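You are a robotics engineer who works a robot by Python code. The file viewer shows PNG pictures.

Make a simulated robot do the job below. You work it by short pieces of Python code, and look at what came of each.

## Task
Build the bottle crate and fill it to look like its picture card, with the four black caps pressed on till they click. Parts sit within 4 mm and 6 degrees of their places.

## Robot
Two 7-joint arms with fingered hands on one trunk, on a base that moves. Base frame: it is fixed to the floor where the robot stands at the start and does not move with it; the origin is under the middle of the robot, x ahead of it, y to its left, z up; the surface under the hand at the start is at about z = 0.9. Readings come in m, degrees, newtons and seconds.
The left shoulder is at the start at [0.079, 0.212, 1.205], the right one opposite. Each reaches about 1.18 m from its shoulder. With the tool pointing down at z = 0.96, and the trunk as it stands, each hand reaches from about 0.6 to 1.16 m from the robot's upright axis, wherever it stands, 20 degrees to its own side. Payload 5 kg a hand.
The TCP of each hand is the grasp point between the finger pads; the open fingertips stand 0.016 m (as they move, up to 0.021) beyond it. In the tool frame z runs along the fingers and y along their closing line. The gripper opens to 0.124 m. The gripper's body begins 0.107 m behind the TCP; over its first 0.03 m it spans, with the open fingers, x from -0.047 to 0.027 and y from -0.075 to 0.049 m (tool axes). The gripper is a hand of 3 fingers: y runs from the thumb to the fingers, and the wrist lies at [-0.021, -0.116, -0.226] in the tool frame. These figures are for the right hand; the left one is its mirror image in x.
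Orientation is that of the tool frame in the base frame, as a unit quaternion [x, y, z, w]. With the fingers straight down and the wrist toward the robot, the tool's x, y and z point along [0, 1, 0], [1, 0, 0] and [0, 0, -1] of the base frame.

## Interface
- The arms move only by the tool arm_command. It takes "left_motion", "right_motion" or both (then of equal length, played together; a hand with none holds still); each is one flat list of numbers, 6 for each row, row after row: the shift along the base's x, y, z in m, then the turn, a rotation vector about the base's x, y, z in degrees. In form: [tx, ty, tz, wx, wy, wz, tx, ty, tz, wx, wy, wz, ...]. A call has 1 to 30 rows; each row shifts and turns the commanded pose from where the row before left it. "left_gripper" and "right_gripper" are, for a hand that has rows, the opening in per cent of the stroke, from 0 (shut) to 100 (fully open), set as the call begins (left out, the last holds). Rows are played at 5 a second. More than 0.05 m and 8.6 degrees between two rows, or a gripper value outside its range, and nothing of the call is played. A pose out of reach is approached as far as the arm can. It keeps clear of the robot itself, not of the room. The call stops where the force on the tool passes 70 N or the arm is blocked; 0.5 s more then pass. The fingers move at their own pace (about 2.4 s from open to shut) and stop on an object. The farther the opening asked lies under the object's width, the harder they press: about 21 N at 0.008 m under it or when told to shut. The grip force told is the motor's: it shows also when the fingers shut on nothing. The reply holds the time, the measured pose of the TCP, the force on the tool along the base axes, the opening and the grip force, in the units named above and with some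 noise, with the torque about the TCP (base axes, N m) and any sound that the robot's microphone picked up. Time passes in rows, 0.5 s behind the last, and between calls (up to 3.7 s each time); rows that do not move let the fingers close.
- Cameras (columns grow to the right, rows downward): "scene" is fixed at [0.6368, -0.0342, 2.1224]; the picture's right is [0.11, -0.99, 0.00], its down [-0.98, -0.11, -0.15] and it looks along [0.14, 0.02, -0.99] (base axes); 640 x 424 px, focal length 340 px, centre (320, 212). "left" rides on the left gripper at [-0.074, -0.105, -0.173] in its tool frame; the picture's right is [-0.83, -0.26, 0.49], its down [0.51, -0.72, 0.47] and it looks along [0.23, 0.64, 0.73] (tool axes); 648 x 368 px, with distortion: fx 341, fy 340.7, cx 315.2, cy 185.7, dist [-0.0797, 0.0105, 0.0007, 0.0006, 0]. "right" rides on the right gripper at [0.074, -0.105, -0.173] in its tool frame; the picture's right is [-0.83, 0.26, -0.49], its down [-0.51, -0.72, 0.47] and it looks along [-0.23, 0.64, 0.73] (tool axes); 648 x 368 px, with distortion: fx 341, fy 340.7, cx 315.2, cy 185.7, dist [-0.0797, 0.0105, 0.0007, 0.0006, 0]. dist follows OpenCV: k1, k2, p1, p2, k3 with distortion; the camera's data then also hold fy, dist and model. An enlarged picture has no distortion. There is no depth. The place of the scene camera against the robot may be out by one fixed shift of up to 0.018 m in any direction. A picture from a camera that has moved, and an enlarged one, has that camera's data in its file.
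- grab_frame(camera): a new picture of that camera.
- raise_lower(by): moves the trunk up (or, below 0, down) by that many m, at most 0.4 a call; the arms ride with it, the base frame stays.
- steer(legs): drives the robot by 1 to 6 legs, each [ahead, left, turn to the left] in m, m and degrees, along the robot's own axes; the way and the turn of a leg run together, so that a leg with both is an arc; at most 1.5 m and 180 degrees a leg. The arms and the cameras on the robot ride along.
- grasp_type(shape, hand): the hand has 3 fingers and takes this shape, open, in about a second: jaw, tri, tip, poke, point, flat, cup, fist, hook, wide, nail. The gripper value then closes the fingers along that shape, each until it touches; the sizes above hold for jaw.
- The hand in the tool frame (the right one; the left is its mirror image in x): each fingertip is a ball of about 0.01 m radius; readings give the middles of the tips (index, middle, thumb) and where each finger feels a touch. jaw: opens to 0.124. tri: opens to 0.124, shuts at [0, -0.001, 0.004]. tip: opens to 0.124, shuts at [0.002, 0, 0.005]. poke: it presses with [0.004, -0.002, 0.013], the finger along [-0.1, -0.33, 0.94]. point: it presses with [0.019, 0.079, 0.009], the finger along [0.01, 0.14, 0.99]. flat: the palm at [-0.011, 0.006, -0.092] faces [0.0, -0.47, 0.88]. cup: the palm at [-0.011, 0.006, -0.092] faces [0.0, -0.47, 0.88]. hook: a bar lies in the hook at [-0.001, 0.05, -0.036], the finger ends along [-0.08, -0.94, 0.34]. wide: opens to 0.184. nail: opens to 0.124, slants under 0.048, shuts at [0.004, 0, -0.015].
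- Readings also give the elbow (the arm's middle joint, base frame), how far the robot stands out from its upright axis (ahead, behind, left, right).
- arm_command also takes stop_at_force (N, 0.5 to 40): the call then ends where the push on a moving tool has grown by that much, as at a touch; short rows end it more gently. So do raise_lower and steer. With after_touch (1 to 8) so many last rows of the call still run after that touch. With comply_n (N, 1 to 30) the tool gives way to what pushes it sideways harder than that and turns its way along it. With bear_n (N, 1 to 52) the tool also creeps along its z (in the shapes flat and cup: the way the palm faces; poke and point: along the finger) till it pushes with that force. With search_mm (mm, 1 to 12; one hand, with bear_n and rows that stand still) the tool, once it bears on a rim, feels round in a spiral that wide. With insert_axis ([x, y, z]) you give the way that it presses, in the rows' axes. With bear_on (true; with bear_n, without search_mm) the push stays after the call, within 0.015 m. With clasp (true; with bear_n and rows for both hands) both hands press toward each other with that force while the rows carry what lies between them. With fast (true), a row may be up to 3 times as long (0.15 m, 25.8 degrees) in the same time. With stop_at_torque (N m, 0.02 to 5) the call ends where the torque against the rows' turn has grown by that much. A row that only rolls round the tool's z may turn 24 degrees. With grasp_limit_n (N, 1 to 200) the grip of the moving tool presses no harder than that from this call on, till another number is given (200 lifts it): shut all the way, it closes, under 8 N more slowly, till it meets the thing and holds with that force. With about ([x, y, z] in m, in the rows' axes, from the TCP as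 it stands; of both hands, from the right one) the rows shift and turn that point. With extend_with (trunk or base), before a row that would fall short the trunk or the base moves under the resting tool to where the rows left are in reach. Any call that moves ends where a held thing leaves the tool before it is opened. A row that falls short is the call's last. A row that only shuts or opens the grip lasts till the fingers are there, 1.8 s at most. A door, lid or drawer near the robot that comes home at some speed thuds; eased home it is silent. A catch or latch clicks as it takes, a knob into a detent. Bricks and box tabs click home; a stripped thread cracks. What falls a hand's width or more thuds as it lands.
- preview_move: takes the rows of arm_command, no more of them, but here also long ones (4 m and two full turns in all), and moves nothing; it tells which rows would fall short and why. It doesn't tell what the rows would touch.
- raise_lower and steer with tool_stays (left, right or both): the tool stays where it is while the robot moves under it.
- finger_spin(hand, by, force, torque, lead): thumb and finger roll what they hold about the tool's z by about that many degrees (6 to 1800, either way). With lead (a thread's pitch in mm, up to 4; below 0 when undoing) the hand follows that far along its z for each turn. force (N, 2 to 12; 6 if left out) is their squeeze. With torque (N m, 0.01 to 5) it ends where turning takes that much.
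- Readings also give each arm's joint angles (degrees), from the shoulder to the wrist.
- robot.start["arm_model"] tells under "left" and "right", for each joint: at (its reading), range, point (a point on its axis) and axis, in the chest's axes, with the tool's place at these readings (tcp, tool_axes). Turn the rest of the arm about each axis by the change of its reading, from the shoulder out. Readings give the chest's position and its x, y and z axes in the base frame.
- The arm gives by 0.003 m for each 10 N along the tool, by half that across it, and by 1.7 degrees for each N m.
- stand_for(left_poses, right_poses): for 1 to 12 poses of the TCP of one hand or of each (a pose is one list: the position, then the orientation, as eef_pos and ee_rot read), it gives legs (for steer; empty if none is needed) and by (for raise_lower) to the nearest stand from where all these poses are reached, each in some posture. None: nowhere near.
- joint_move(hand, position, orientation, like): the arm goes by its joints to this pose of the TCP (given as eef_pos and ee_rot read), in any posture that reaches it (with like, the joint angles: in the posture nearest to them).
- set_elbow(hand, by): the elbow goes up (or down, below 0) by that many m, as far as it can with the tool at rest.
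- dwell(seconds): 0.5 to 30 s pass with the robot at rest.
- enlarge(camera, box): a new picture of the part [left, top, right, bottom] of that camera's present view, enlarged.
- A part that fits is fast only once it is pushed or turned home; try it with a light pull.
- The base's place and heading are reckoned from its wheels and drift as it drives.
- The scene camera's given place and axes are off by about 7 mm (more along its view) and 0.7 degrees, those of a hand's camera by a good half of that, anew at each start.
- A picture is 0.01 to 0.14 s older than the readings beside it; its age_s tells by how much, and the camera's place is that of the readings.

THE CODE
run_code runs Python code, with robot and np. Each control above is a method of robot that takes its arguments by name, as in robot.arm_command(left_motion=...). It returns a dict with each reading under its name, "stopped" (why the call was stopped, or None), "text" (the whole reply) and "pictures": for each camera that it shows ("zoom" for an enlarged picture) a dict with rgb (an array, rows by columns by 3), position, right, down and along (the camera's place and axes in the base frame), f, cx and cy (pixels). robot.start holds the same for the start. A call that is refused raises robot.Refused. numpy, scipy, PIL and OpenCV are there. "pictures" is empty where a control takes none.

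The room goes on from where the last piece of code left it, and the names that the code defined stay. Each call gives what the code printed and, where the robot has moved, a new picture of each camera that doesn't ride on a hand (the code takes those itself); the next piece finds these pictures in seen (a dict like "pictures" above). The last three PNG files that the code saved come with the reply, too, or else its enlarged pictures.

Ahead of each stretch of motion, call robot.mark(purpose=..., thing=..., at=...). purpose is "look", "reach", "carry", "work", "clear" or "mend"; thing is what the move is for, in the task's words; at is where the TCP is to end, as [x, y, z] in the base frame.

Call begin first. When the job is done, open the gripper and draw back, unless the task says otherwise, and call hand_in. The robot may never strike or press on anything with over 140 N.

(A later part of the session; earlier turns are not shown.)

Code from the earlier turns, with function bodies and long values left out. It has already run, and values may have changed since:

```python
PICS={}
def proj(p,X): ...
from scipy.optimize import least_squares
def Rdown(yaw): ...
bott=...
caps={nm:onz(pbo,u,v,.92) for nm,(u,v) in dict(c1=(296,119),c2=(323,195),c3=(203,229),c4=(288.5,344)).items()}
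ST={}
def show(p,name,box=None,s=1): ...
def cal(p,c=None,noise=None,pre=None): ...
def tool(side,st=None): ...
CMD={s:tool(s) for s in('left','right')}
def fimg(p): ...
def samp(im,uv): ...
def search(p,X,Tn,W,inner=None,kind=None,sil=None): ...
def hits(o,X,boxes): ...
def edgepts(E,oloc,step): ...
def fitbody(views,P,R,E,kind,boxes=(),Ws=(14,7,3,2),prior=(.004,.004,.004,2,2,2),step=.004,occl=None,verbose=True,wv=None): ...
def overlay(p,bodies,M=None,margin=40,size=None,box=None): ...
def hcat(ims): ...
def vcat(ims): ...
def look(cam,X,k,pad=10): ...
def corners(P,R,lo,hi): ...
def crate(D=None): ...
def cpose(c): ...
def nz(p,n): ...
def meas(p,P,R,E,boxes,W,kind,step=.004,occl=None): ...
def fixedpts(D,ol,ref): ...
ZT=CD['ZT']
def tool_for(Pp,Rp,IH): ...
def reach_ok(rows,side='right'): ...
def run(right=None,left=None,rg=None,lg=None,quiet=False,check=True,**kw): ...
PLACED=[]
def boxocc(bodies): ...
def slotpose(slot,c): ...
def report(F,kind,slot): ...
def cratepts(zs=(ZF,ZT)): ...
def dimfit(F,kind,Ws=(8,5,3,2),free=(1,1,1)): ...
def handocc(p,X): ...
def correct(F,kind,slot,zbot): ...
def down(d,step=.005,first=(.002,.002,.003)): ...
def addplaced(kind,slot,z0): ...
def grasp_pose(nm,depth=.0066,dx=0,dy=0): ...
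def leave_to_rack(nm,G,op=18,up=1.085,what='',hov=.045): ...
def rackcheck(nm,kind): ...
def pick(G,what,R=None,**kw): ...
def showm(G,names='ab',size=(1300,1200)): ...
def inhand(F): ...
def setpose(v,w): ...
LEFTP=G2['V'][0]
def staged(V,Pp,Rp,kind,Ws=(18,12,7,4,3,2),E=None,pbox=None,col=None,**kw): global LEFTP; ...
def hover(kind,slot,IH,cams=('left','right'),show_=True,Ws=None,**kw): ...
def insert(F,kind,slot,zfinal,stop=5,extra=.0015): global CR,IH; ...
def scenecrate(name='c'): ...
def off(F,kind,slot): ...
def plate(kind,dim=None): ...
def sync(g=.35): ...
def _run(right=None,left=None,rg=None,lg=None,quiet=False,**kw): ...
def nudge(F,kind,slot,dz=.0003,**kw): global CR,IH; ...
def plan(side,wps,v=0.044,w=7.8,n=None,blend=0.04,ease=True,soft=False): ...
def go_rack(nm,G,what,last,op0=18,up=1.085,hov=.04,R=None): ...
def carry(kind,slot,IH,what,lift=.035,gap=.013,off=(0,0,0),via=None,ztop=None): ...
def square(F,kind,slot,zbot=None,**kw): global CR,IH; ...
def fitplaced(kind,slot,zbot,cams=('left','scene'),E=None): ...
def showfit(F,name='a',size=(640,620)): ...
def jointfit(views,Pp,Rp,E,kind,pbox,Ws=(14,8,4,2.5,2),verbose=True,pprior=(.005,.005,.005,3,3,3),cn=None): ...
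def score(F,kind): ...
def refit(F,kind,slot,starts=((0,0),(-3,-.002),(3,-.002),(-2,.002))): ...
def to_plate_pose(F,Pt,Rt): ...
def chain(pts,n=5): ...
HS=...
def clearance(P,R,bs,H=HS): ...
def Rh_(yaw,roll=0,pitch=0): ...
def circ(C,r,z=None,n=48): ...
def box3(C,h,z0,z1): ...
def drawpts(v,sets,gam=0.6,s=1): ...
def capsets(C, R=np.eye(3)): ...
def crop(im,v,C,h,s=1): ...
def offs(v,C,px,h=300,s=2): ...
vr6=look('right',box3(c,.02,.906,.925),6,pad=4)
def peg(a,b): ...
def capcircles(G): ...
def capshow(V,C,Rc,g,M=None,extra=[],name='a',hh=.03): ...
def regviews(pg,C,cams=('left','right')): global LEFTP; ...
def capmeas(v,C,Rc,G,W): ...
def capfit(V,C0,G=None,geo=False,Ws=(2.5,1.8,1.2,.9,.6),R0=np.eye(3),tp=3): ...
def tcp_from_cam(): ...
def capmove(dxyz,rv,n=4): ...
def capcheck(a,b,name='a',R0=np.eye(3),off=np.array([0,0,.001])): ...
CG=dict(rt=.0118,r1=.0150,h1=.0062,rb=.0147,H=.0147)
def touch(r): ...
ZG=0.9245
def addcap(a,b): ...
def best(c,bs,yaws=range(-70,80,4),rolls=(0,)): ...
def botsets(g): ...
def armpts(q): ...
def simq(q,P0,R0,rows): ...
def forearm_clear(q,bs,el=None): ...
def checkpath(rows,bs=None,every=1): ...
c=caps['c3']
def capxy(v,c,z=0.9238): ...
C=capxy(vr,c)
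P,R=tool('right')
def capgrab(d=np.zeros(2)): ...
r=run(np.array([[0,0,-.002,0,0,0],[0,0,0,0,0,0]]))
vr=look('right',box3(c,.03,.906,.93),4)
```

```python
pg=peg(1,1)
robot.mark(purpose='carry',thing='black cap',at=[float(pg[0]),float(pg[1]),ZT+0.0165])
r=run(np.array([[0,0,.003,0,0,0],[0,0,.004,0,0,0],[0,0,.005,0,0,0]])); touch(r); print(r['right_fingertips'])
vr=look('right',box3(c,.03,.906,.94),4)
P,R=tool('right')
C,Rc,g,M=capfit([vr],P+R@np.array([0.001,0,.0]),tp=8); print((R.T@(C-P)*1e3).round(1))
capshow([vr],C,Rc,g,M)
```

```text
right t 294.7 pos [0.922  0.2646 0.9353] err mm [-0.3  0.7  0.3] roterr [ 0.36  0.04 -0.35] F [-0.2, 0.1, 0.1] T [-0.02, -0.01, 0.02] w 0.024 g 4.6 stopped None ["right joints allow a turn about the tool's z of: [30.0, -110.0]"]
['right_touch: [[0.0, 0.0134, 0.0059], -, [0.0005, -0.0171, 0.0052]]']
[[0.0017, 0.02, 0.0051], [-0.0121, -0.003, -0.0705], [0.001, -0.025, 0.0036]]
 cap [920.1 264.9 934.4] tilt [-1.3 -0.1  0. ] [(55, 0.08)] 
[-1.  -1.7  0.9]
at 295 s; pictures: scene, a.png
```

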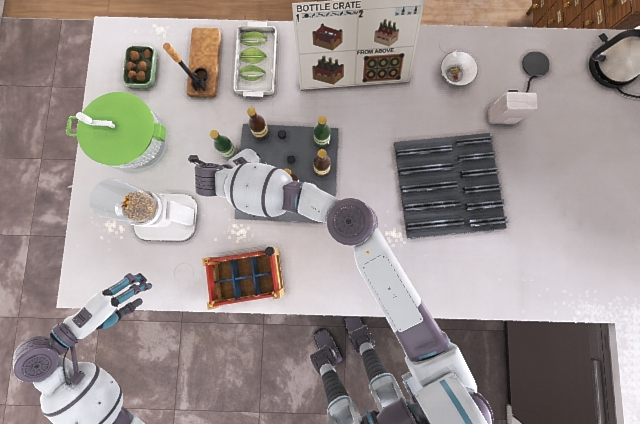

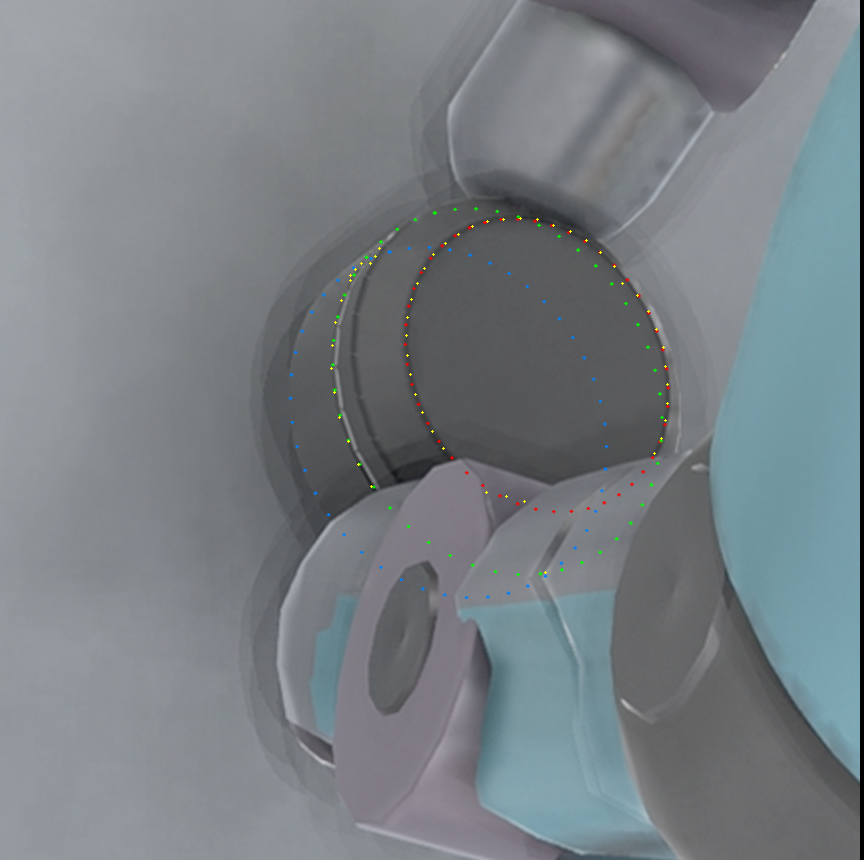

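```python
def lefthand():
    P,R=tool('left'); H=HS.copy(); H[:,0]*=-1
    H=np.vstack([H,[[.016,.035,.005,.012],[.016,.045,-.015,.014]]])
    return np.c_[H[:,:3]@R.T+P,H[:,3]]
def others(P,R):
    X=HS[:,:3]@R.T+P; L=lefthand()
    dl=(np.linalg.norm(X[:,None]-L[None,:,:3],axis=2)-HS[:,3:4]-L[None,:,3]).min()
    lo,hi=np.array([.64,.43,.9]),np.array([.83,.75,1.25]); dd=(np.linalg.norm(np.maximum(0,np.maximum(lo-X,X-hi)),axis=1)-HS[:,3]).min()
    return dl,dd
def checkpath(rows,bs=None,every=1,verbose=False,extra=None):
    bs=bott if bs is None else bs
    S=simq(ST['right_joint angles'],*CMD['right'],rows); T=[]
    for i,(P,R,q) in enumerate(S):
        H=HS if extra is None else np.vstack([HS,extra])
        a=clearance(P,R,bs,H) if bs else (1,''); b=forearm_clear(q,bs) if bs else (1,''); dl,dd=others(P,R); T.append((a[0],b[0],dl,dd))
        if verbose: print(i,P.round(3),'hand',round(a[0]*1e3),a[1],'forearm',round(b[0]*1e3),b[1],'left',round(dl*1e3),'disp',round(dd*1e3),q.round())
    T=np.array(T); print('rows',len(rows),'min hand/forearm/left/disp mm',(T.min(0)*1e3).round(),'at rows',T.argmin(0),'q end',q.round())
    return T
P0,R0=CMD['right']; hv=np.array([pg[0],pg[1],ZT+0.0165+0.008+0.010])
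rows=plan('right',[(np.array([P0[0],P0[1],1.07]),Rdown(-38)),(np.array([0.87,0.265,1.145]),Rdown(-18)),(np.array([0.70,0.30,1.13]),Rdown(22)),(hv+[.005,-.003,.025],Rdown(45)),(hv,Rdown(46))],v=.042,soft=True)
T=checkpath(rows,verbose=True)
```

```text
0 [0.922 0.264 0.951] hand 34 g3 forearm 34 g3 left 225 disp 23 [ 106.    5. -106.   54. -113.   97.  -53.]
1 [0.922 0.264 0.984] hand 43 g3 forearm 64 g3 left 234 disp 31 [ 108.    6. -105.   57. -112.   99.  -54.]
2 [0.922 0.264 1.024] hand 62 g3 forearm 102 g3 left 246 disp 45 [ 111.    7. -104.   59. -111.  100.  -56.]
3 [0.918 0.264 1.064] hand 66 g3 forearm 139 g3 left 258 disp 40 [ 114.    7. -103.   61. -110.  102.  -57.]
4 [0.904 0.264 1.095] hand 54 g3 forearm 168 g3 left 263 disp 32 [ 116.   10. -103.   67. -111.  101.  -61.]
5 [0.885 0.265 1.122] hand 44 g3 forearm 196 g3 left 267 disp 52 [ 119.   12. -102.   73. -111.  100.  -64.]
6 [0.86  0.268 1.138] hand 41 g3 forearm 215 g3 left 264 disp 68 [ 120.   13. -101.   78. -111.   99.  -67.]
7 [0.83  0.273 1.142] hand 44 g3 forearm 225 g3 left 235 disp 75 [ 121.   14. -101.   83. -112.   97.  -70.]
8 [0.798 0.28  1.139] hand 45 g3 forearm 232 g3 left 200 disp 78 [ 121.   14. -101.   88. -113.   94.  -72.]
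9 [0.766 0.286 1.136] hand 50 g3 forearm 240 g3 left 171 disp 82 [ 121.   15. -100.   92. -114.   92.  -75.]
10 [0.735 0.293 1.133] hand 68 g3 forearm 248 g3 left 149 disp 92 [ 121.   14. -100.   96. -115.   89.  -78.]
11 [0.703 0.3   1.128] hand 92 g3 forearm 255 g3 left 134 disp 85 [ 121.   14. -100.   98. -116.   86.  -81.]
12 [0.667 0.311 1.117] hand 118 g3 forearm 258 g3 left 120 disp 68 [ 120.   13. -100.  101. -118.   83.  -84.]
13 [0.63  0.323 1.103] hand 151 g3 forearm 258 g3 left 114 disp 51 [ 120.   11. -100.  102. -119.   80.  -87.]
14 [0.604 0.332 1.091] hand 177 g3 forearm 257 g3 left 112 disp 39 [ 119.   10. -100.  103. -120.   77.  -89.]
15 [0.591 0.337 1.08 ] hand 191 g3 forearm 254 g3 left 96 disp 37 [ 118.    9. -101.  103. -121.   76.  -91.]
16 [0.585 0.34  1.068] hand 197 g3 forearm 249 g3 left 90 disp 37 [ 117.    9. -101.  103. -122.   75.  -90.]
17 [0.583 0.341 1.062] hand 199 g3 forearm 245 g3 left 89 disp 37 [ 117.    9. -102.  103. -123.   75.  -90.]
18 [0.583 0.341 1.062] hand 199 g3 forearm 245 g3 left 89 disp 37 [ 117.    9. -102.  103. -123.   75.  -90.]
rows 19 min hand/forearm/left/disp mm [34. 34. 89. 23.] at rows [ 0  0 17  0] q end [ 117.    9. -102.  103. -123.   75.  -90.]
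at 295 s; pictures: none, as the robot has not moved
```

```python
r=run(rows); touch(r)
K=capcheck(1,1,off=np.array([0,-.002,.001]))
```

```text
right t 298.9 pos [0.5826 0.3425 1.0607] err mm [-0.7  1.8 -1.5] roterr [ 0.04  0.11 -0.41] F [-1.1, 0.2, -0.3] T [0.04, 0.03, 0.02] w 0.0226 g 3.9 stopped None ["right joints allow a turn about the tool's z of: [310.0, -60.0]"]
['right_touch: [[-0.0005, 0.0126, 0.0059], -, [-0.0007, -0.0167, 0.007]]']
 crate [ 0.5438  0.2232 15.2558] d [0.58 0.7 ] 0.09  body d [ 0. -0.  0.] [-0. -0. -0.]
   left [ 0.1  0.1 -0.1] [0.01 0.01 0.08] [('crate', 460, 0.37)]
   right [-0.7 -0.4 -0.7] [ 0.08  0.04 -0.16] [('crate', 117, 0.36)]
 cap [ 582.2  339.  1057.8] tilt [ 2.9 -2.8  0. ] [(93, 0.09), (46, 0.24)] 
cap top-peg [-1.5 -2.5 30.1] bottom [-0.8 -1.7 15.4] in hand [-2.2 -2.8  2.9]
at 299 s; pictures: scene, a.png
```

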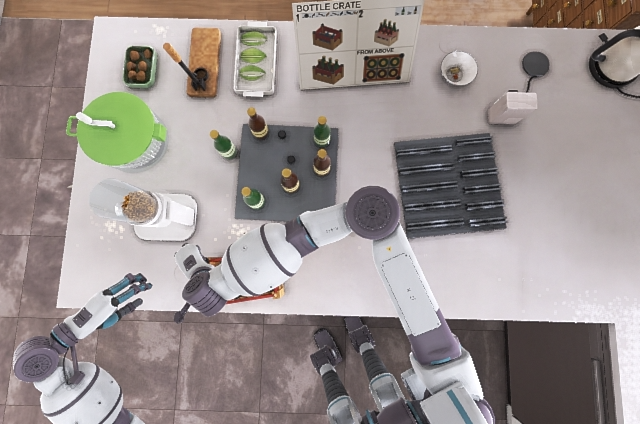

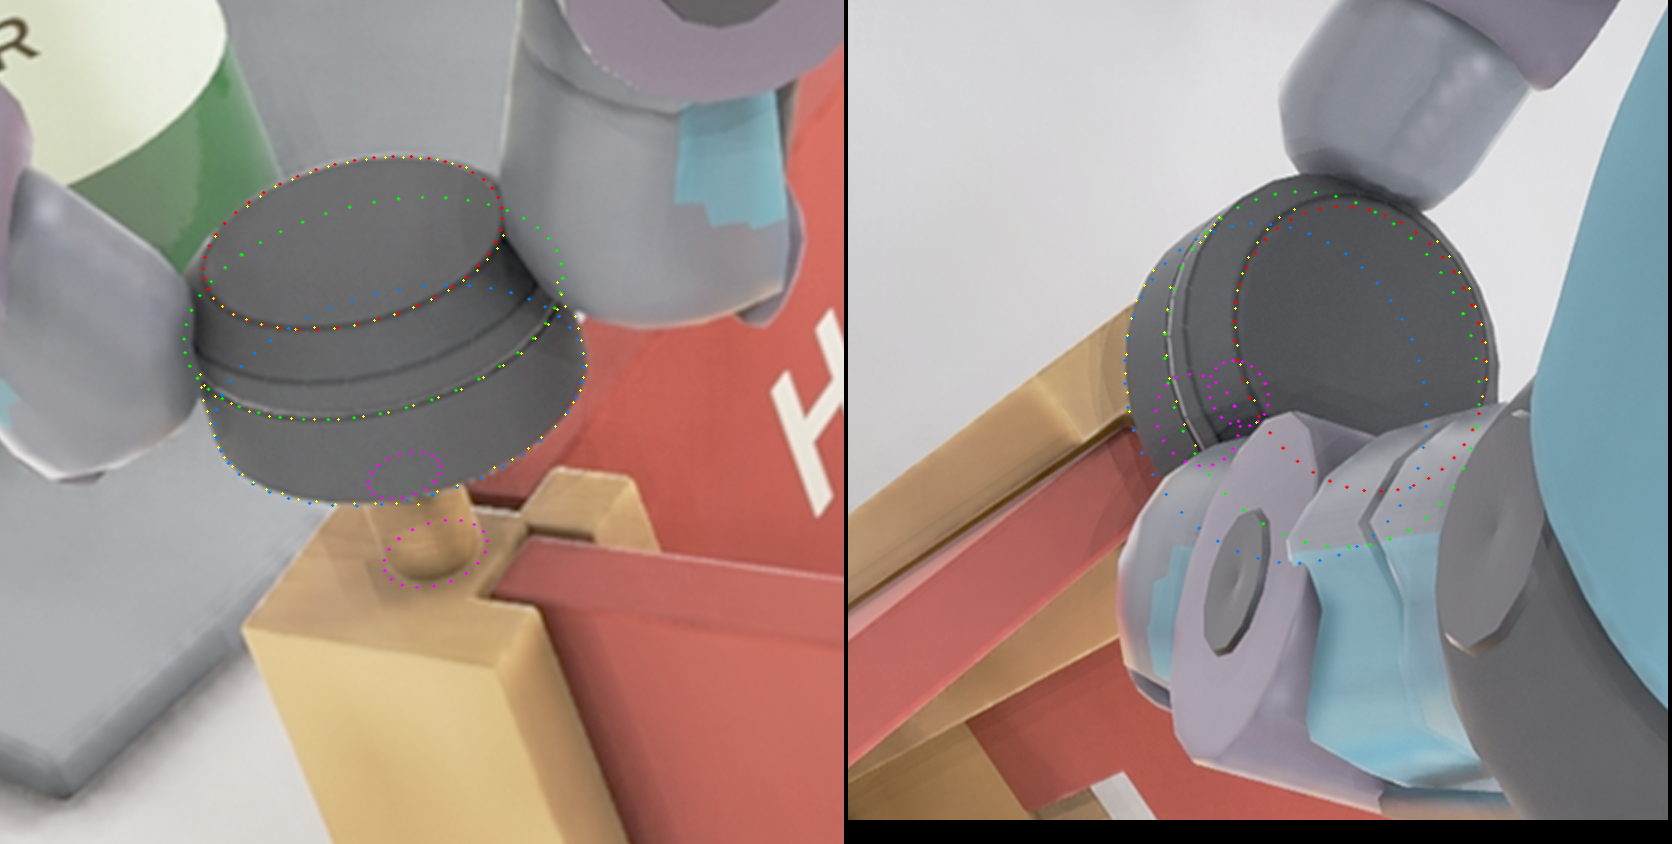

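```python
robot.mark(purpose='work',thing='black cap',at=[float(K['pg'][0]),float(K['pg'][1]),ZT+0.015])
rows=capmove(np.array([.0010,.0019,-.0045]),np.array([-2.4,2.3,0]))[:4]
rows=np.vstack([rows,[[0,0,-.002,0,0,0]]*9])
r=run(rows,stop_at_force=5); touch(r); print(r['right_fingertips'])
K=capcheck(1,1,off=np.array([0,-.002,.001]))
```

```text
right t 302.1 pos [0.585  0.3458 1.0451] err mm [0.1 2.5 0.5] roterr [-0.13  0.32 -0.46] F [-0.5, 0.9, 2.4] T [-0.01, 0.03, -0.01] w 0.0226 g 6.3 stopped stopped in row 13 (right hand): the force on the tool changed by as much as was asked; the commanded pose now lies on the row's line, as far along as the tool got ["right joints allow a turn about the tool's z of: [90.0, -60.0]", "stopped in row 13 (right hand): the force on the tool changed by as much as was asked; the commanded pose now lies on the row's line, as far along as the tool got"]
['right_touch: [[0.0001, 0.0116, 0.0056], -, [-0.0007, -0.0172, 0.0065]]']
[[0.0018, 0.0189, 0.0051], [-0.0123, -0.0031, -0.0702], [0.0, -0.0257, 0.0035]]
 crate [ 0.5441  0.2232 15.262 ] d [0.83 0.71] 0.09  body d [-0. -0.  0.] [0. 0. 0.]
   left [-0.1  0.  -0.1] [-0.01 -0.    0.02] [('crate', 421, 0.36)]
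   right [ 0.1 -0.3 -0.9] [-0.08 -0.04 -0.05] [('crate', 82, 0.28)]
 cap [ 584.9  341.2 1043.7] tilt [ 0.6 -0.2  0. ] [(80, 0.09), (48, 0.39)] 
cap top-peg [ 1.  -0.3 16. ] bottom [ 1.  -0.2  1.3] in hand [-3.2 -3.3  1.6]
at 302 s; pictures: scene, a.png
```

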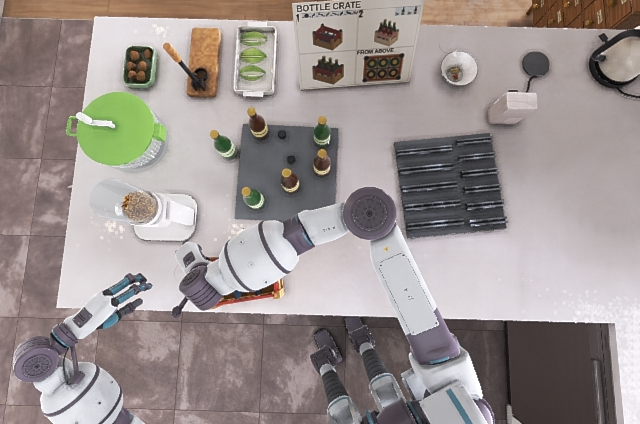

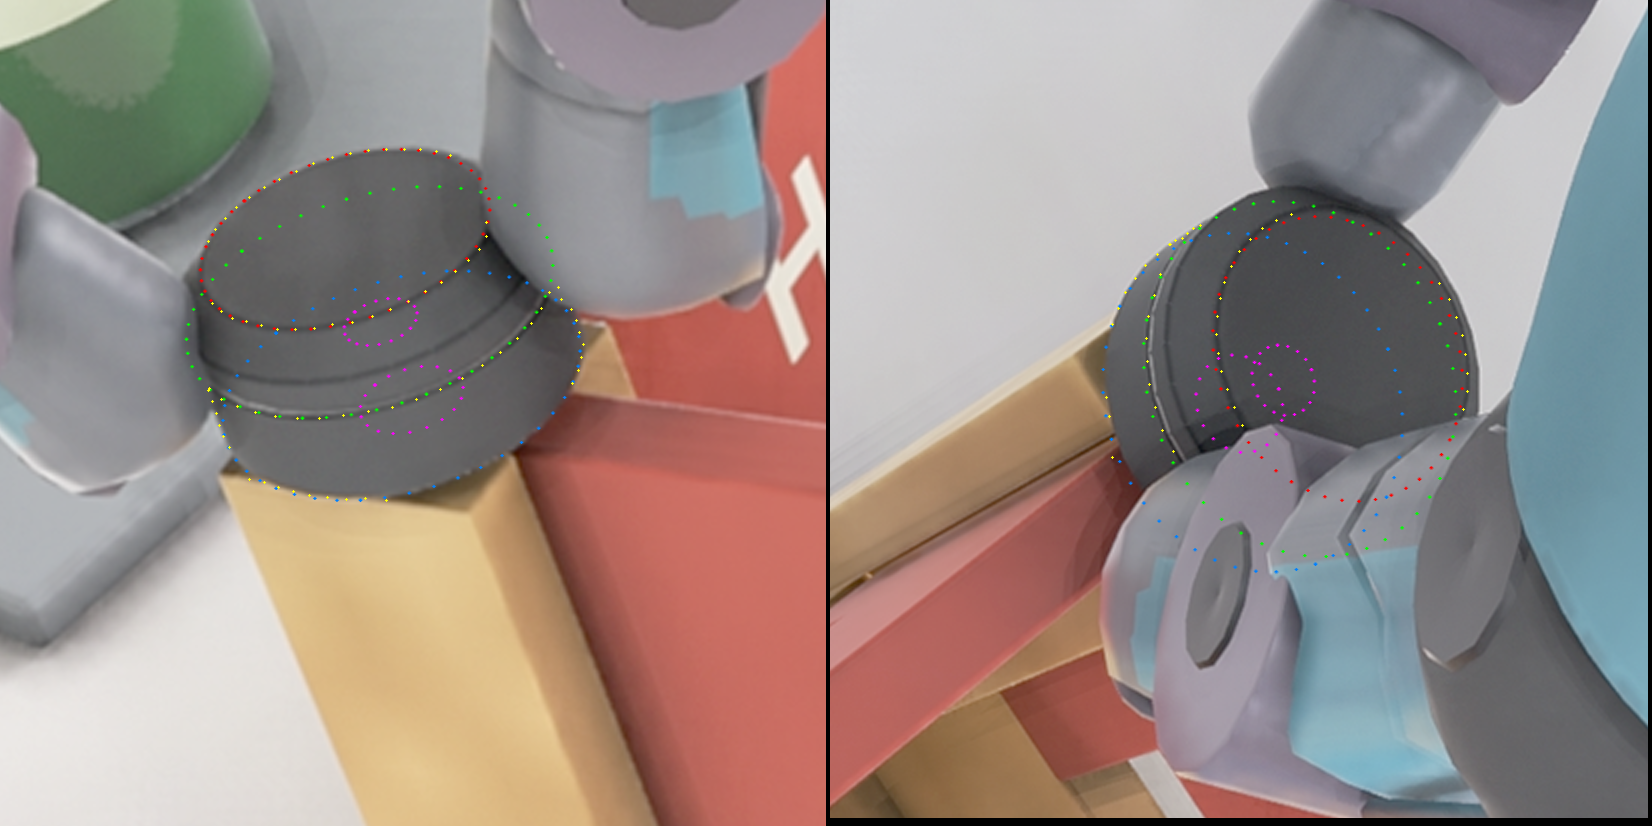

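```python
rows=np.array([[0,0,-.0015,0,0,0]]*7)
r=run(rows,rg=11,stop_at_force=20); touch(r); print(r['right_fingertips'])
K=capcheck(1,1,off=np.array([0,-.002,.001]))
```

```text
right t 303.9 pos [0.5849 0.3446 1.0435] err mm [-0.   1.3  9.4] roterr [-0.13  0.31 -0.56] F [-0.9, -0.7, 19.4] T [-0.13, 0.14, -0.04] w 0.0216 g 20.6 stopped None ["right joints allow a turn about the tool's z of: [90.0, -60.0]", 'heard: snap']
['right_touch: [[0.0019, 0.012, 0.0061], -, [-0.0003, -0.0174, 0.0051]]', 'heard: snap']
[[0.0033, 0.0185, 0.0052], [-0.0123, -0.0035, -0.0711], [0.0017, -0.0235, 0.0025]]
 crate [ 0.5448  0.2241 15.2759] d [1.58 1.61] 0.11  body d [-0. -0. -0.] [-0. -0.  0.]
   left [-0.1 -0.6  0.4] [ 0.04 -0.02  0.01] [('crate', 415, 0.38)]
   right [-0.   2.  -0.3] [-0.01 -0.02 -0.08] [('crate', 79, 0.28)]
 cap [ 585.7  342.5 1042.5] tilt [ 1.6 -2.2  0. ] [(67, 0.19), (58, 0.14)] 
cap top-peg [ 1.1  0.1 14.8] bottom [1.6 0.5 0.1] in hand [-2.  -0.8  1. ]
at 304 s; pictures: scene, a.png
```

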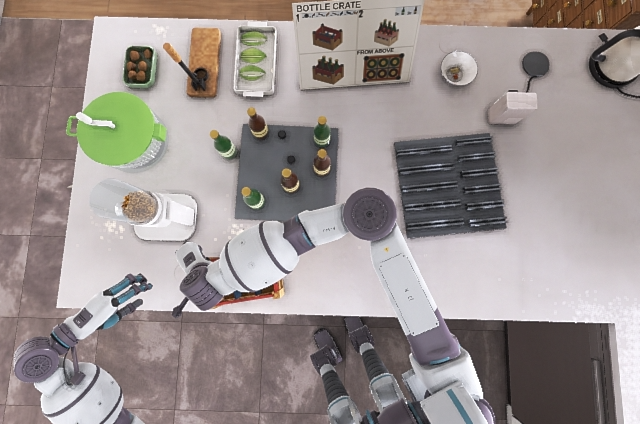

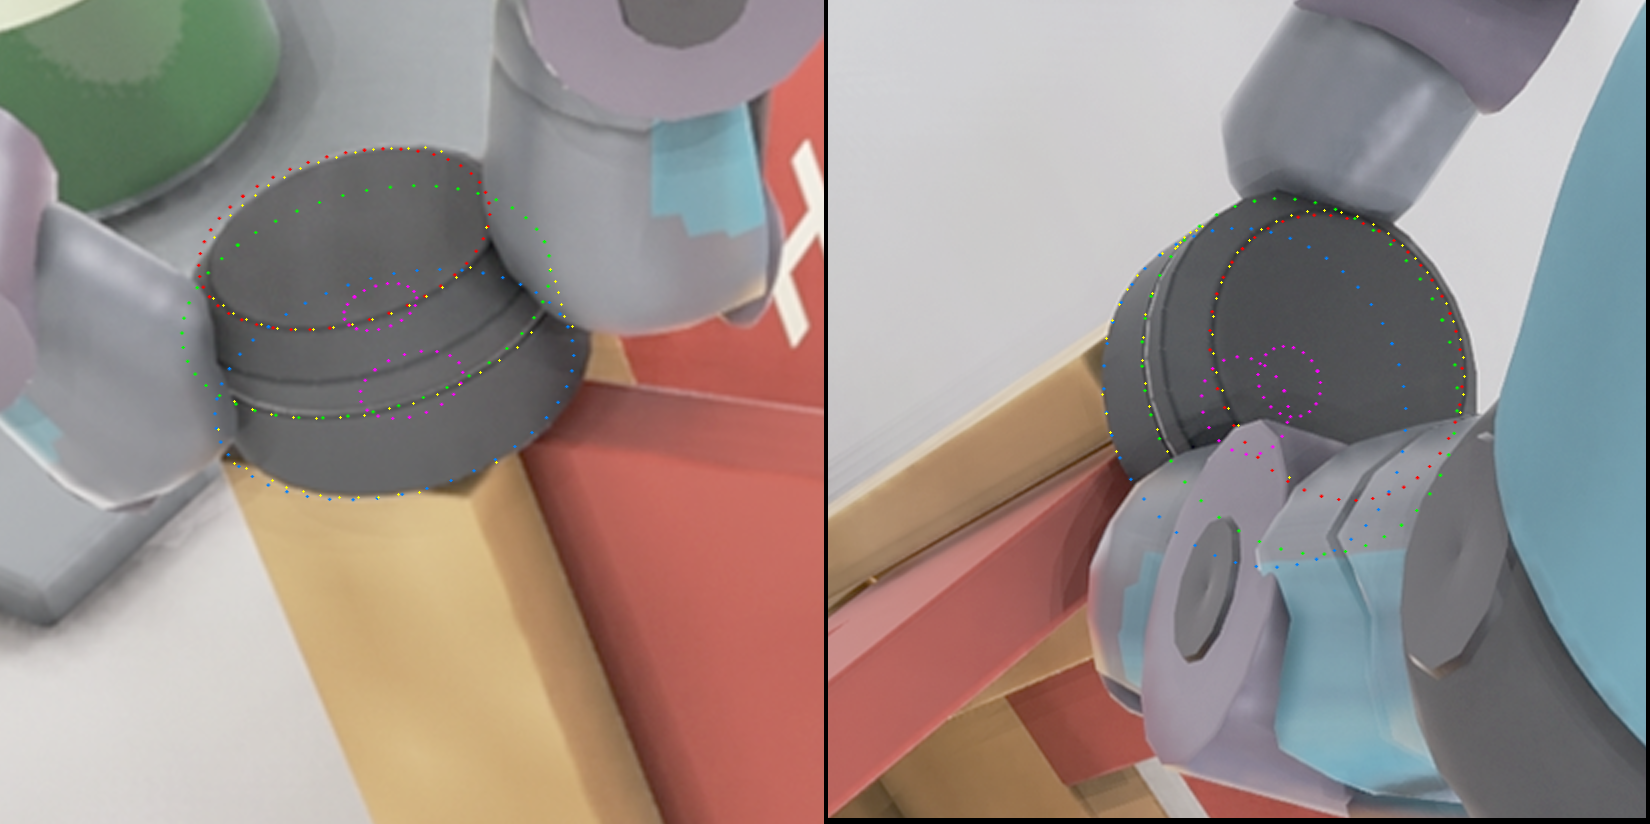

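```python
def pulltest(dz=0.0125):
    rows=np.zeros((6,6)); rows[:4,2]=dz*np.array([.4,.3,.18,.12])
    r=run(rows); touch(r); return r
r=pulltest()
K=capcheck(1,1,off=np.array([-.002,-.002,.003]))
```

```text
right t 305.6 pos [0.5852 0.3459 1.0472] err mm [0.3 2.6 0.6] roterr [-0.33  0.15 -0.45] F [0.6, 0.8, 0.0] T [-0.06, 0.05, -0.03] w 0.0174 g 5.2 stopped None ["right joints allow a turn about the tool's z of: [100.0, -60.0]"]
['right_touch: [[0.001, 0.0117, 0.0081], -, [-0.0008, -0.018, 0.0091]]']
 crate [ 0.5442  0.2226 15.2449] d [1.  0.1] 0.08  body d [0. 0. 0.] [-0.  0. -0.]
   left [0.  0.1 0.1] [-0.02  0.01  0.05] [('crate', 422, 0.36)]
   right [-0.4 -0.3 -0. ] [-0.05  0.   -0.11] [('crate', 79, 0.31)]
 cap [ 584.7  340.6 1042.5] tilt [ 0.4 -0.6  0. ] [(76, 0.07), (45, 0.24)] 
cap top-peg [ 0.6 -0.3 14.8] bottom [ 0.7 -0.2  0.1] in hand [-3.4 -3.8  4.9]
at 306 s; pictures: scene, a.png
```

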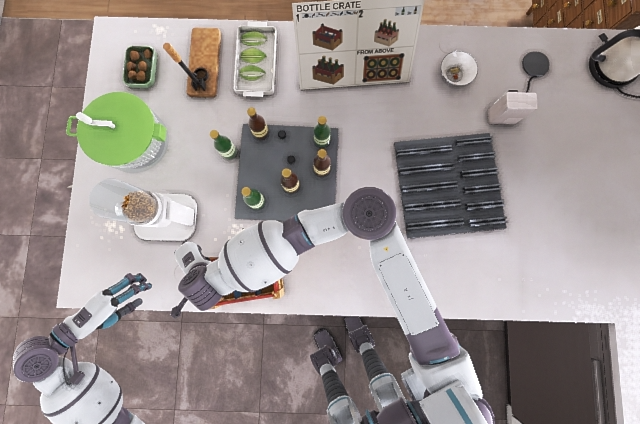

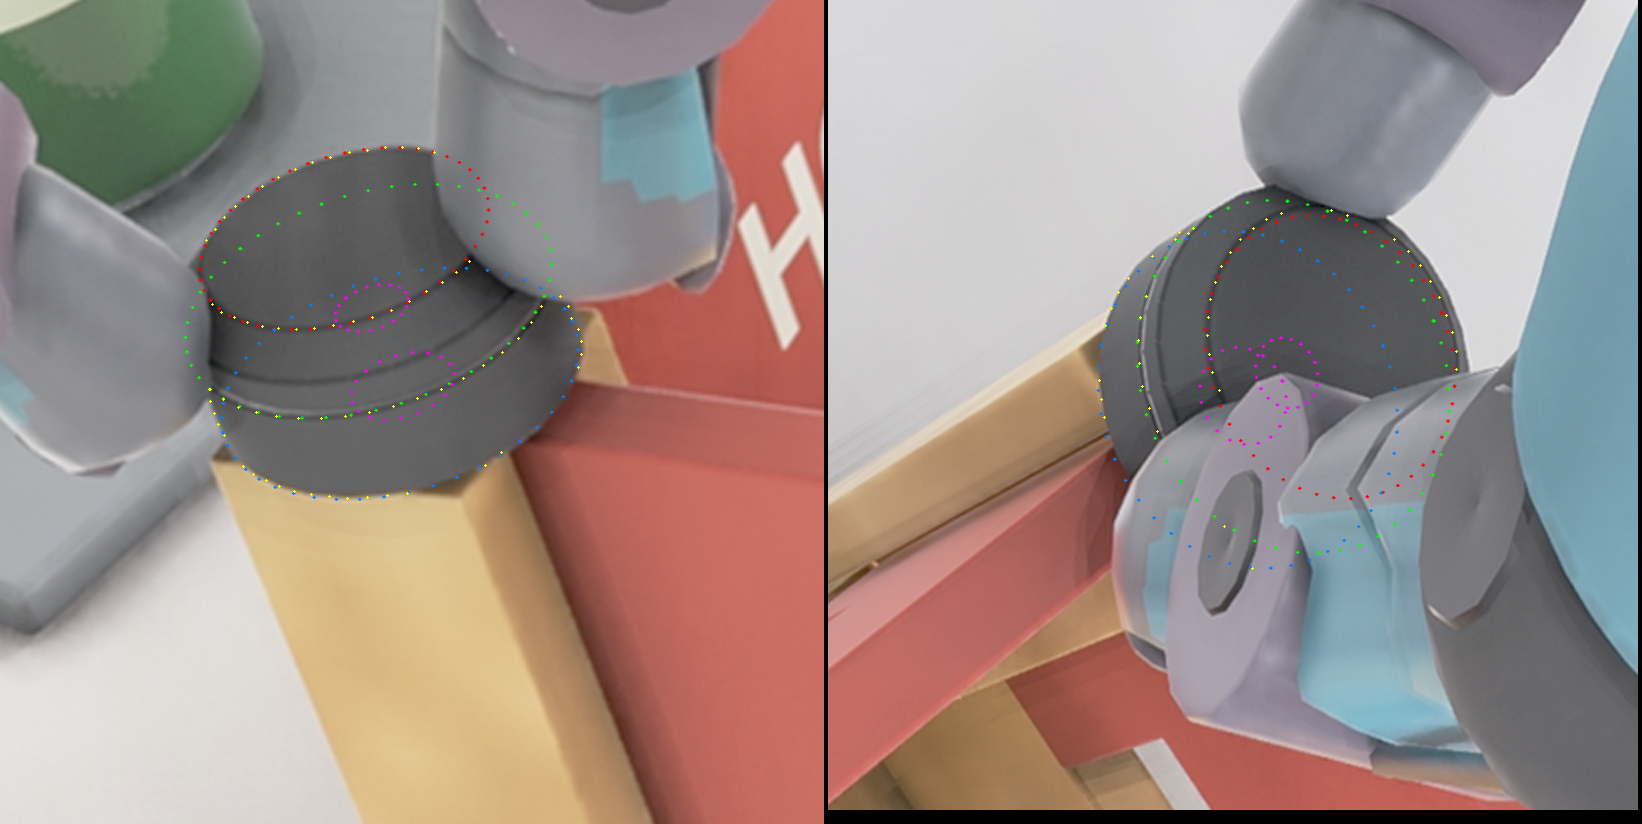

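```python
CR=K['A']['c'].copy(); addcap(1,1)
c=caps['c1']; P0,R0=CMD['right']
rows=plan('right',[(P0+[0,0,.04],R0),(np.array([0.70,0.30,1.15]),Rdown(32)),(np.array([1.01,0.18,1.155]),Rdown(3)),(np.array([c[0],c[1],1.11]),Rdown(0)),(np.array([c[0],c[1],0.957]),Rdown(0))],v=.045,soft=True,blend=.03)
T=checkpath(np.vstack([rows,[[0,0,-.0325,0,0,0]]]),verbose=True)
```

```text
0 [0.585 0.343 1.064] hand 198 g3 forearm 241 g3 left 89 disp 32 [ 117.    8. -101.  101. -119.   75.  -93.]
1 [0.6   0.338 1.093] hand 185 g3 forearm 256 g3 left 106 disp 32 [ 118.   10.  -99.  101. -117.   76.  -94.]
2 [0.635 0.325 1.114] hand 153 g3 forearm 261 g3 left 125 disp 47 [ 120.   12.  -99.  101. -116.   78.  -92.]
3 [0.67  0.311 1.134] hand 127 g3 forearm 266 g3 left 144 disp 63 [ 121.   15.  -99.  101. -116.   80.  -91.]
4 [0.707 0.297 1.148] hand 102 g3 forearm 268 g3 left 166 disp 81 [ 122.   17.  -99.  100. -116.   81.  -91.]
5 [0.747 0.282 1.151] hand 71 g3 forearm 260 g3 left 190 disp 99 [ 122.   20.  -99.   99. -115.   81.  -91.]
6 [0.787 0.266 1.151] hand 53 g3 forearm 252 g3 left 218 disp 117 [ 122.   22. -100.   97. -115.   81.  -91.]
7 [0.827 0.251 1.152] hand 41 g3 forearm 243 g3 left 250 disp 141 [ 122.   24. -100.   95. -115.   81.  -92.]
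8 [0.867 0.235 1.153] hand 42 g3 forearm 238 g3 left 284 disp 151 [ 122.   25. -101.   92. -115.   81.  -93.]
9 [0.907 0.22  1.153] hand 62 g3 forearm 232 b3 left 321 disp 158 [ 122.   26. -101.   89. -115.   81.  -94.]
10 [0.946 0.205 1.154] hand 83 b3 forearm 227 b3 left 360 disp 164 [ 122.   27. -102.   85. -115.   81.  -94.]
11 [0.986 0.189 1.155] hand 72 b1 forearm 224 b3 left 401 disp 176 [ 121.   28. -102.   81. -115.   81.  -96.]
12 [1.025 0.178 1.143] hand 60 b1 forearm 213 b3 left 437 disp 188 [ 120.   28. -102.   76. -115.   79.  -97.]
13 [1.059 0.173 1.117] hand 55 b1 forearm 189 b2 left 462 disp 199 [ 118.   27. -103.   70. -116.   77.  -98.]
14 [1.072 0.172 1.078] hand 56 b1 forearm 154 b2 left 466 disp 202 [ 115.   26. -104.   68. -117.   74.  -98.]
15 [1.072 0.172 1.035] hand 49 b1 forearm 118 b3 left 457 disp 202 [ 113.   26. -105.   68. -119.   72.  -96.]
16 [1.072 0.172 1.001] hand 42 b1 forearm 88 b3 left 448 disp 202 [ 111.   25. -106.   67. -121.   70.  -95.]
17 [1.072 0.172 0.978] hand 39 b1 forearm 67 b3 left 443 disp 202 [ 109.   25. -106.   66. -121.   69.  -94.]
18 [1.072 0.172 0.963] hand 39 b1 forearm 55 b3 left 441 disp 202 [ 108.   25. -106.   66. -122.   68.  -93.]
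19 [1.072 0.172 0.957] hand 40 b1 forearm 49 b3 left 440 disp 202 [ 108.   25. -107.   65. -122.   68.  -93.]
20 [1.072 0.172 0.957] hand 40 b1 forearm 49 b3 left 440 disp 202 [ 108.   25. -107.   65. -122.   68.  -93.]
21 [1.072 0.172 0.924] hand 30 b3 forearm 22 b3 left 436 disp 202 [ 106.   24. -107.   64. -123.   66.  -92.]
rows 22 min hand/forearm/left/disp mm [30. 22. 89. 32.] at rows [21 21  0  1] q end [ 106.   24. -107.   64. -123.   66.  -92.]
at 306 s; pictures: none, as the robot has not moved
```

```python
robot.mark(purpose='clear',thing='black cap',at=[float(P0[0]),float(P0[1]),float(P0[2]+.01)])
r=run(np.zeros((1,6)),rg=39,quiet=True); print(r['right_width'])
robot.mark(purpose='reach',thing='black cap',at=[float(c[0]),float(c[1]),ZG])
r=run(rows); print(r['right_elbow'],r['right_joint angles'])
print(forearm_clear(r['right_joint angles'],bott))
def caplook(c):
    vr=look('right',box3(c,.03,.906,.95),4)
    vl=setpose(look('left',box3(bott['b3'],.12,1.0,1.25),3),LEFTP)
    C=capxy(vr,c); P,R=tool('right'); print(C,'tool',(R.T@(C-P)*1e3).round(1),'vs cmd, tool',(R.T@(C-CMD['right'][0])*1e3).round(1))
    show(hcat([drawpts(vl,[],gam=1),drawpts(vr,capsets(C)[:1])]),'a'); return C
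C=caplook(c)
```

```text
0.0498
right t 311.6 pos [1.0709 0.1731 0.9561] err mm [-1.2  1.6 -0.9] roterr [ 0.24  0.41 -0.32] F [-0.6, 0.6, 1.7] T [-0.01, 0.02, -0.06] w 0.0489 g 0.0 stopped None ["right joints allow a turn about the tool's z of: [60.0, -50.0]"]
[0.8013, -0.2482, 1.2944] [106.7, 24.3, -105.3, 64.3, -122.5, 68.0, -93.7]
(np.float64(0.048945433399328525), 'b3')
 n 48 res 0.13
[1.072  0.1704 0.9238] tool [-2.8  1.4 32.3] vs cmd, tool [-1.3  0.2 33.2]
at 312 s; pictures: scene, a.png
```

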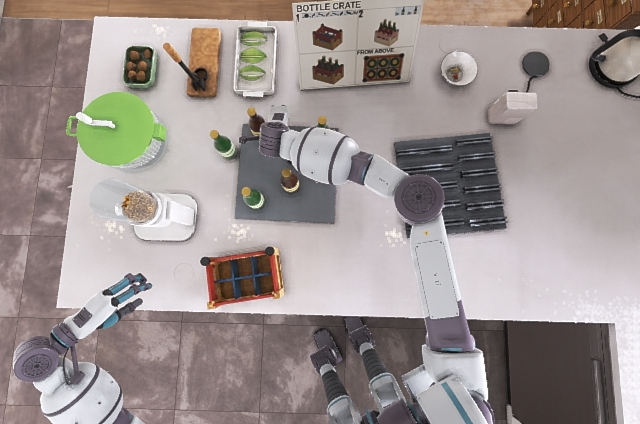

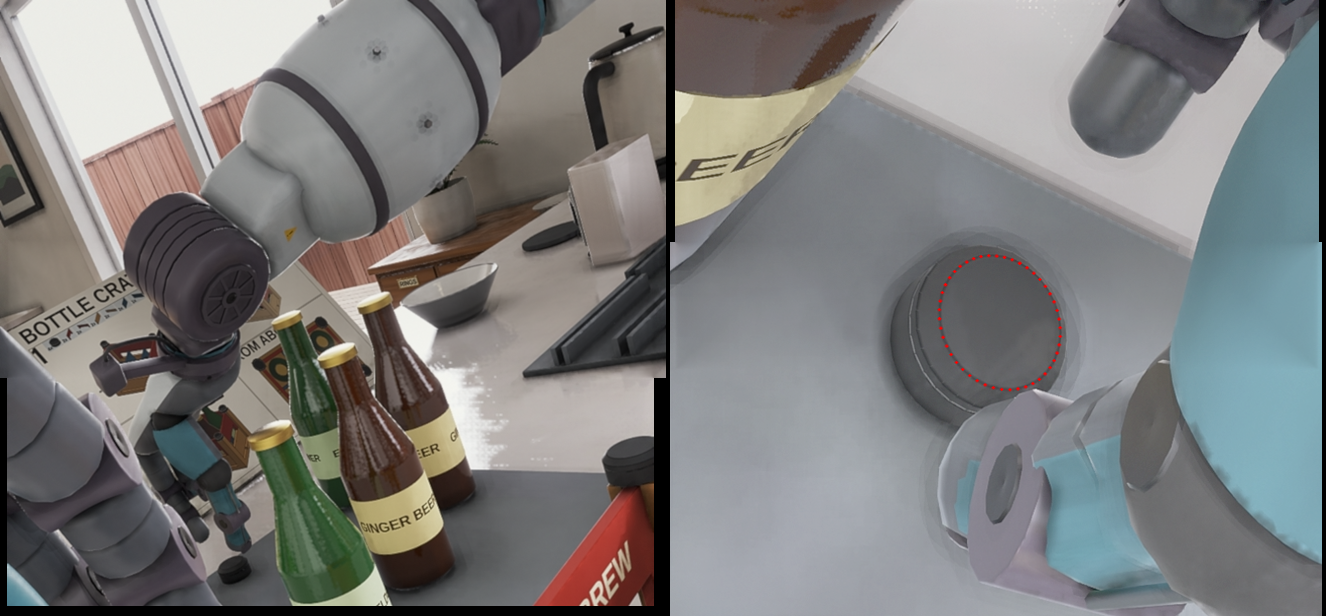

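```python
def capgrab(d=np.zeros(2),zend=0.9226):
    z=CMD['right'][0][2]-zend; n=5
    rows=np.zeros((n+2,6)); rows[:,2]=-np.r_[np.full(n,(z-.005)/n),.003,.002]; rows[:3,:2]=d/3
    r=run(rows,stop_at_force=7)
    r=run(np.zeros((2,6)),rg=15); touch(r); print(r['right_fingertips']); return r
r=capgrab(np.array([-.0005,-.0023]))
vr=look('right',box3(c,.03,.906,.93),4)
show(drawpts(vr,[],s=1),'a')
```

```text
right t 313.7 pos [1.0709 0.1708 0.9244] err mm [-0.7  1.6  1.8] roterr [ 0.24  0.08 -0.32] F [-0.5, -1.3, 3.4] T [0.03, -0.16, -0.03] w 0.0495 g 0.1 stopped None ["right joints allow a turn about the tool's z of: [60.0, -50.0]"]
right t 315.4 pos [1.071  0.1704 0.9244] err mm [-0.6  1.2  1.8] roterr [ 0.24  0.08 -0.32] F [0.2, -0.7, 3.5] T [0.02, -0.05, 0.02] w 0.0273 g 20.9 stopped None ["right joints allow a turn about the tool's z of: [60.0, -50.0]"]
['right_touch: [[0.0032, 0.016, 0.0058], -, [0.0011, -0.0141, 0.0046]]']
[[0.0027, 0.0217, 0.0048], [-0.0131, -0.004, -0.0674], [-0.0002, -0.0208, 0.0035]]
at 315 s; pictures: scene, a.png
```

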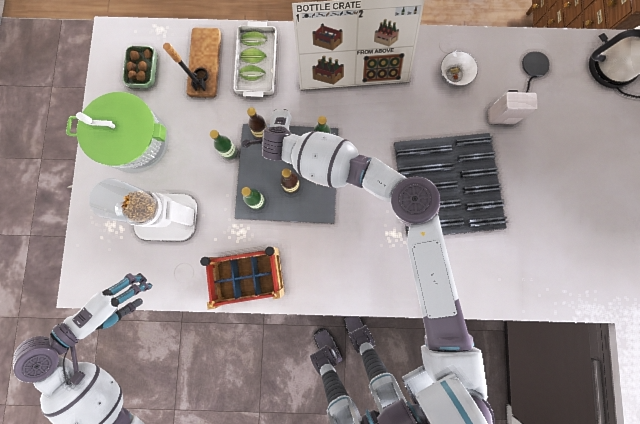

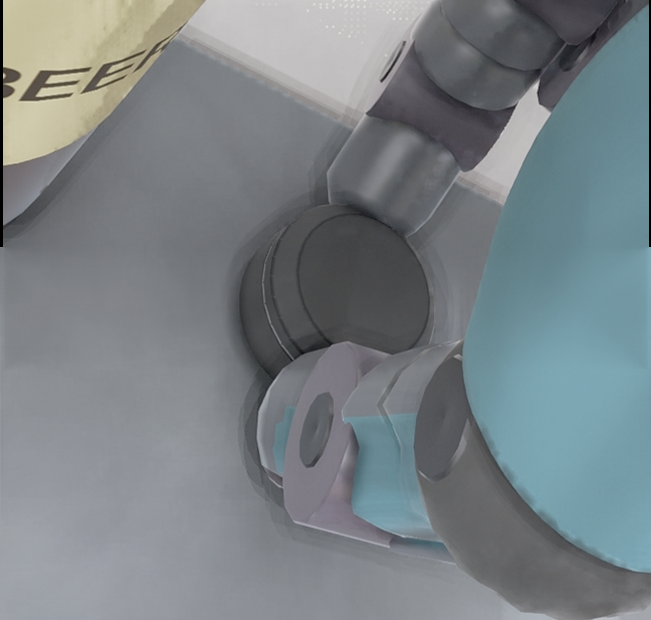

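```python
pg=peg(-1,1); P0,R0=CMD['right']; hv=np.array([pg[0]+.0005,pg[1]-.0012,ZT+0.0165+0.008+0.009])
robot.mark(purpose='carry',thing='black cap',at=[float(pg[0]),float(pg[1]),ZT+0.0165])
rows=plan('right',[(np.array([P0[0],P0[1],1.10]),Rdown(0)),(np.array([1.0,0.175,1.15]),Rdown(4)),(np.array([0.76,0.22,1.15]),Rdown(24)),(hv+[.025,-.008,.035],Rdown(44)),(hv,Rdown(45))],v=.045,soft=True,blend=.03)
T=checkpath(rows)
assert T.min()>0.02
r=run(rows); touch(r)
K=capcheck(-1,1,off=np.array([0,0,.001]))
```

```text
rows 23 min hand/forearm/left/disp mm [ 38.  35.  84. 110.] at rows [ 0  0 19 16] q end [ 116.    1. -100.  113. -123.   86.  -75.]
right t 320.2 pos [0.4504 0.3062 1.0627] err mm [0.  3.1 1.5] roterr [ 0.13  0.32 -0.39] F [-0.8, -0.7, -0.5] T [0.02, -0.01, 0.02] w 0.0256 g 18.3 stopped None ["right joints allow a turn about the tool's z of: [310.0, -70.0]"]
['right_touch: [[0.0014, 0.0149, 0.0046], -, [0.0006, -0.0141, 0.0068]]']
 crate [ 0.5447  0.2225 15.3272] d [ 0.47 -0.13] 0.08  body d [0. 0. 0.] [-0. -0.  0.]
   left [-0.  -0.2  4.2] [-0.07  0.01  0.06] [('crate', 253, 0.27)]
   right [ 0.1  0.9 -1.6] [ 0.08  0.03 -0.16] [('crate', 138, 0.39)]
 cap [ 448.2  306.7 1065.3] tilt [ 2.3 -2.3  0. ] [(75, 0.08), (36, 0.27)] 
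cap top-peg [-2.   2.7 37.6] bottom [-1.4  3.3 22.9] in hand [ 2.  -1.2 -2.6]
at 320 s; pictures: scene, a.png
```

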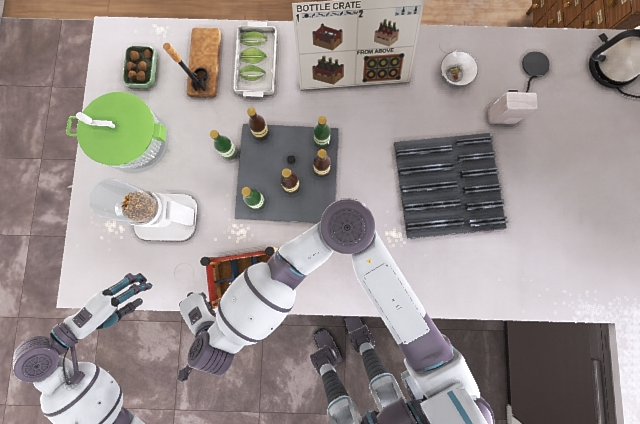

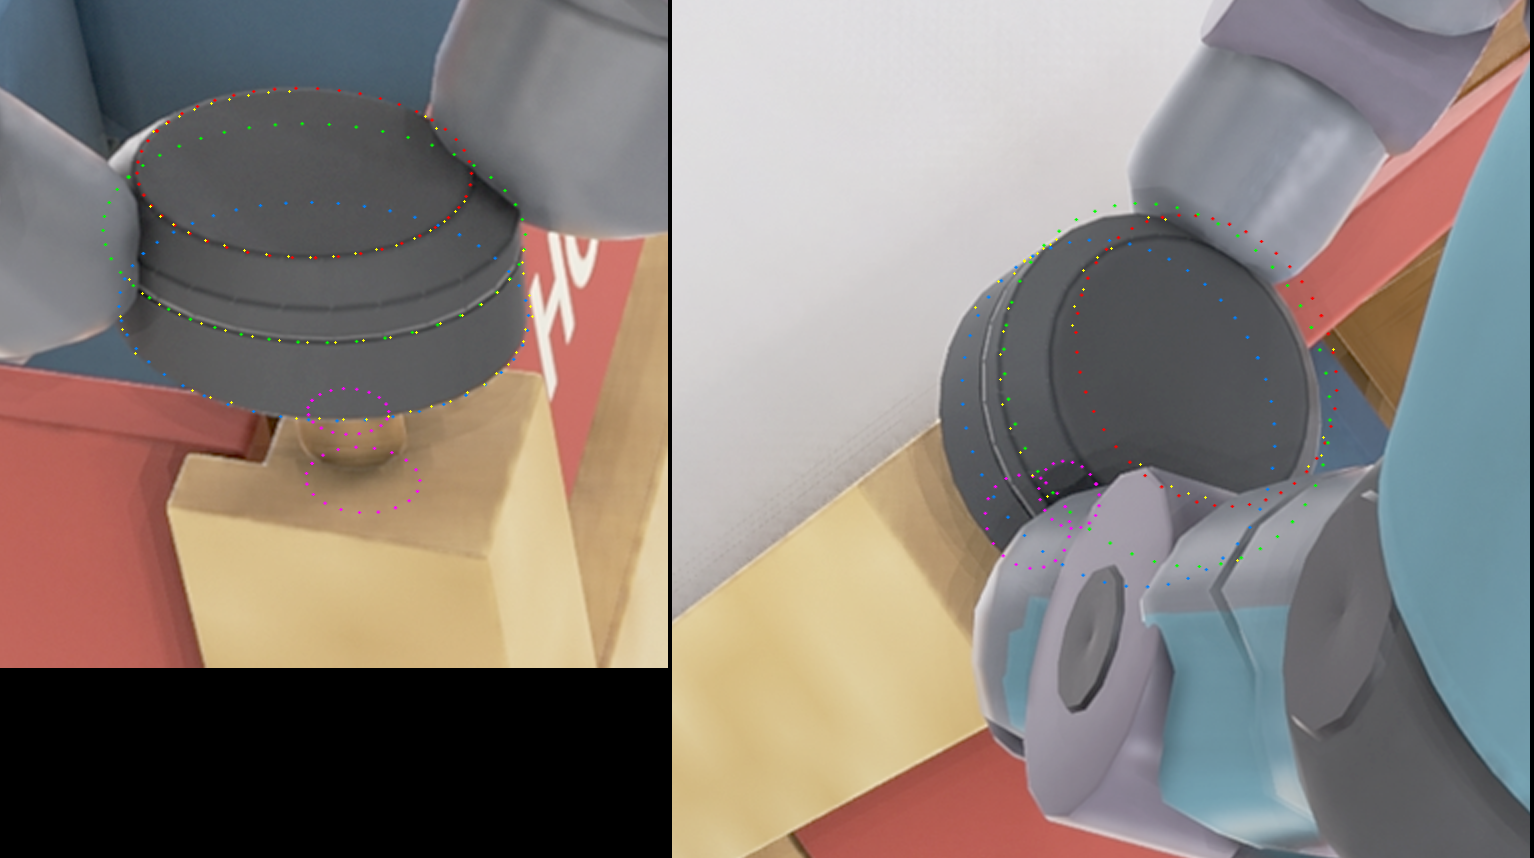

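```python
print(ST['left_eef_pos'],ST['left_ee_rot'],ST['left_force'],ST['chest position'],ST['trunk travel left (down, up)'])
Vr=K['A']['V']
raw=cal(PICS[Vr[0]['name']]); print(raw['position'],Vr[0]['position'])
EC,BC=crate(); Pc,Rc_=cpose(CR)
ims=[overlay(v,[(Pc,Rc_,EC,BC+PLACED,(0,0,255))],size=(950,950)) for v in (raw,Vr[0])]
show(hcat(ims),'a')
```

```text
[0.4788, 0.4677, 1.1479] [0.835, 0.482, 0.05, 0.262] [-0.2, -0.4, -1.2] [0.2004, -0.1944, 1.3242] [-0.504, 0.059]
[0.3076 0.5181 1.2583] [0.3084 0.5179 1.262 ]
at 320 s; pictures: a.png
```

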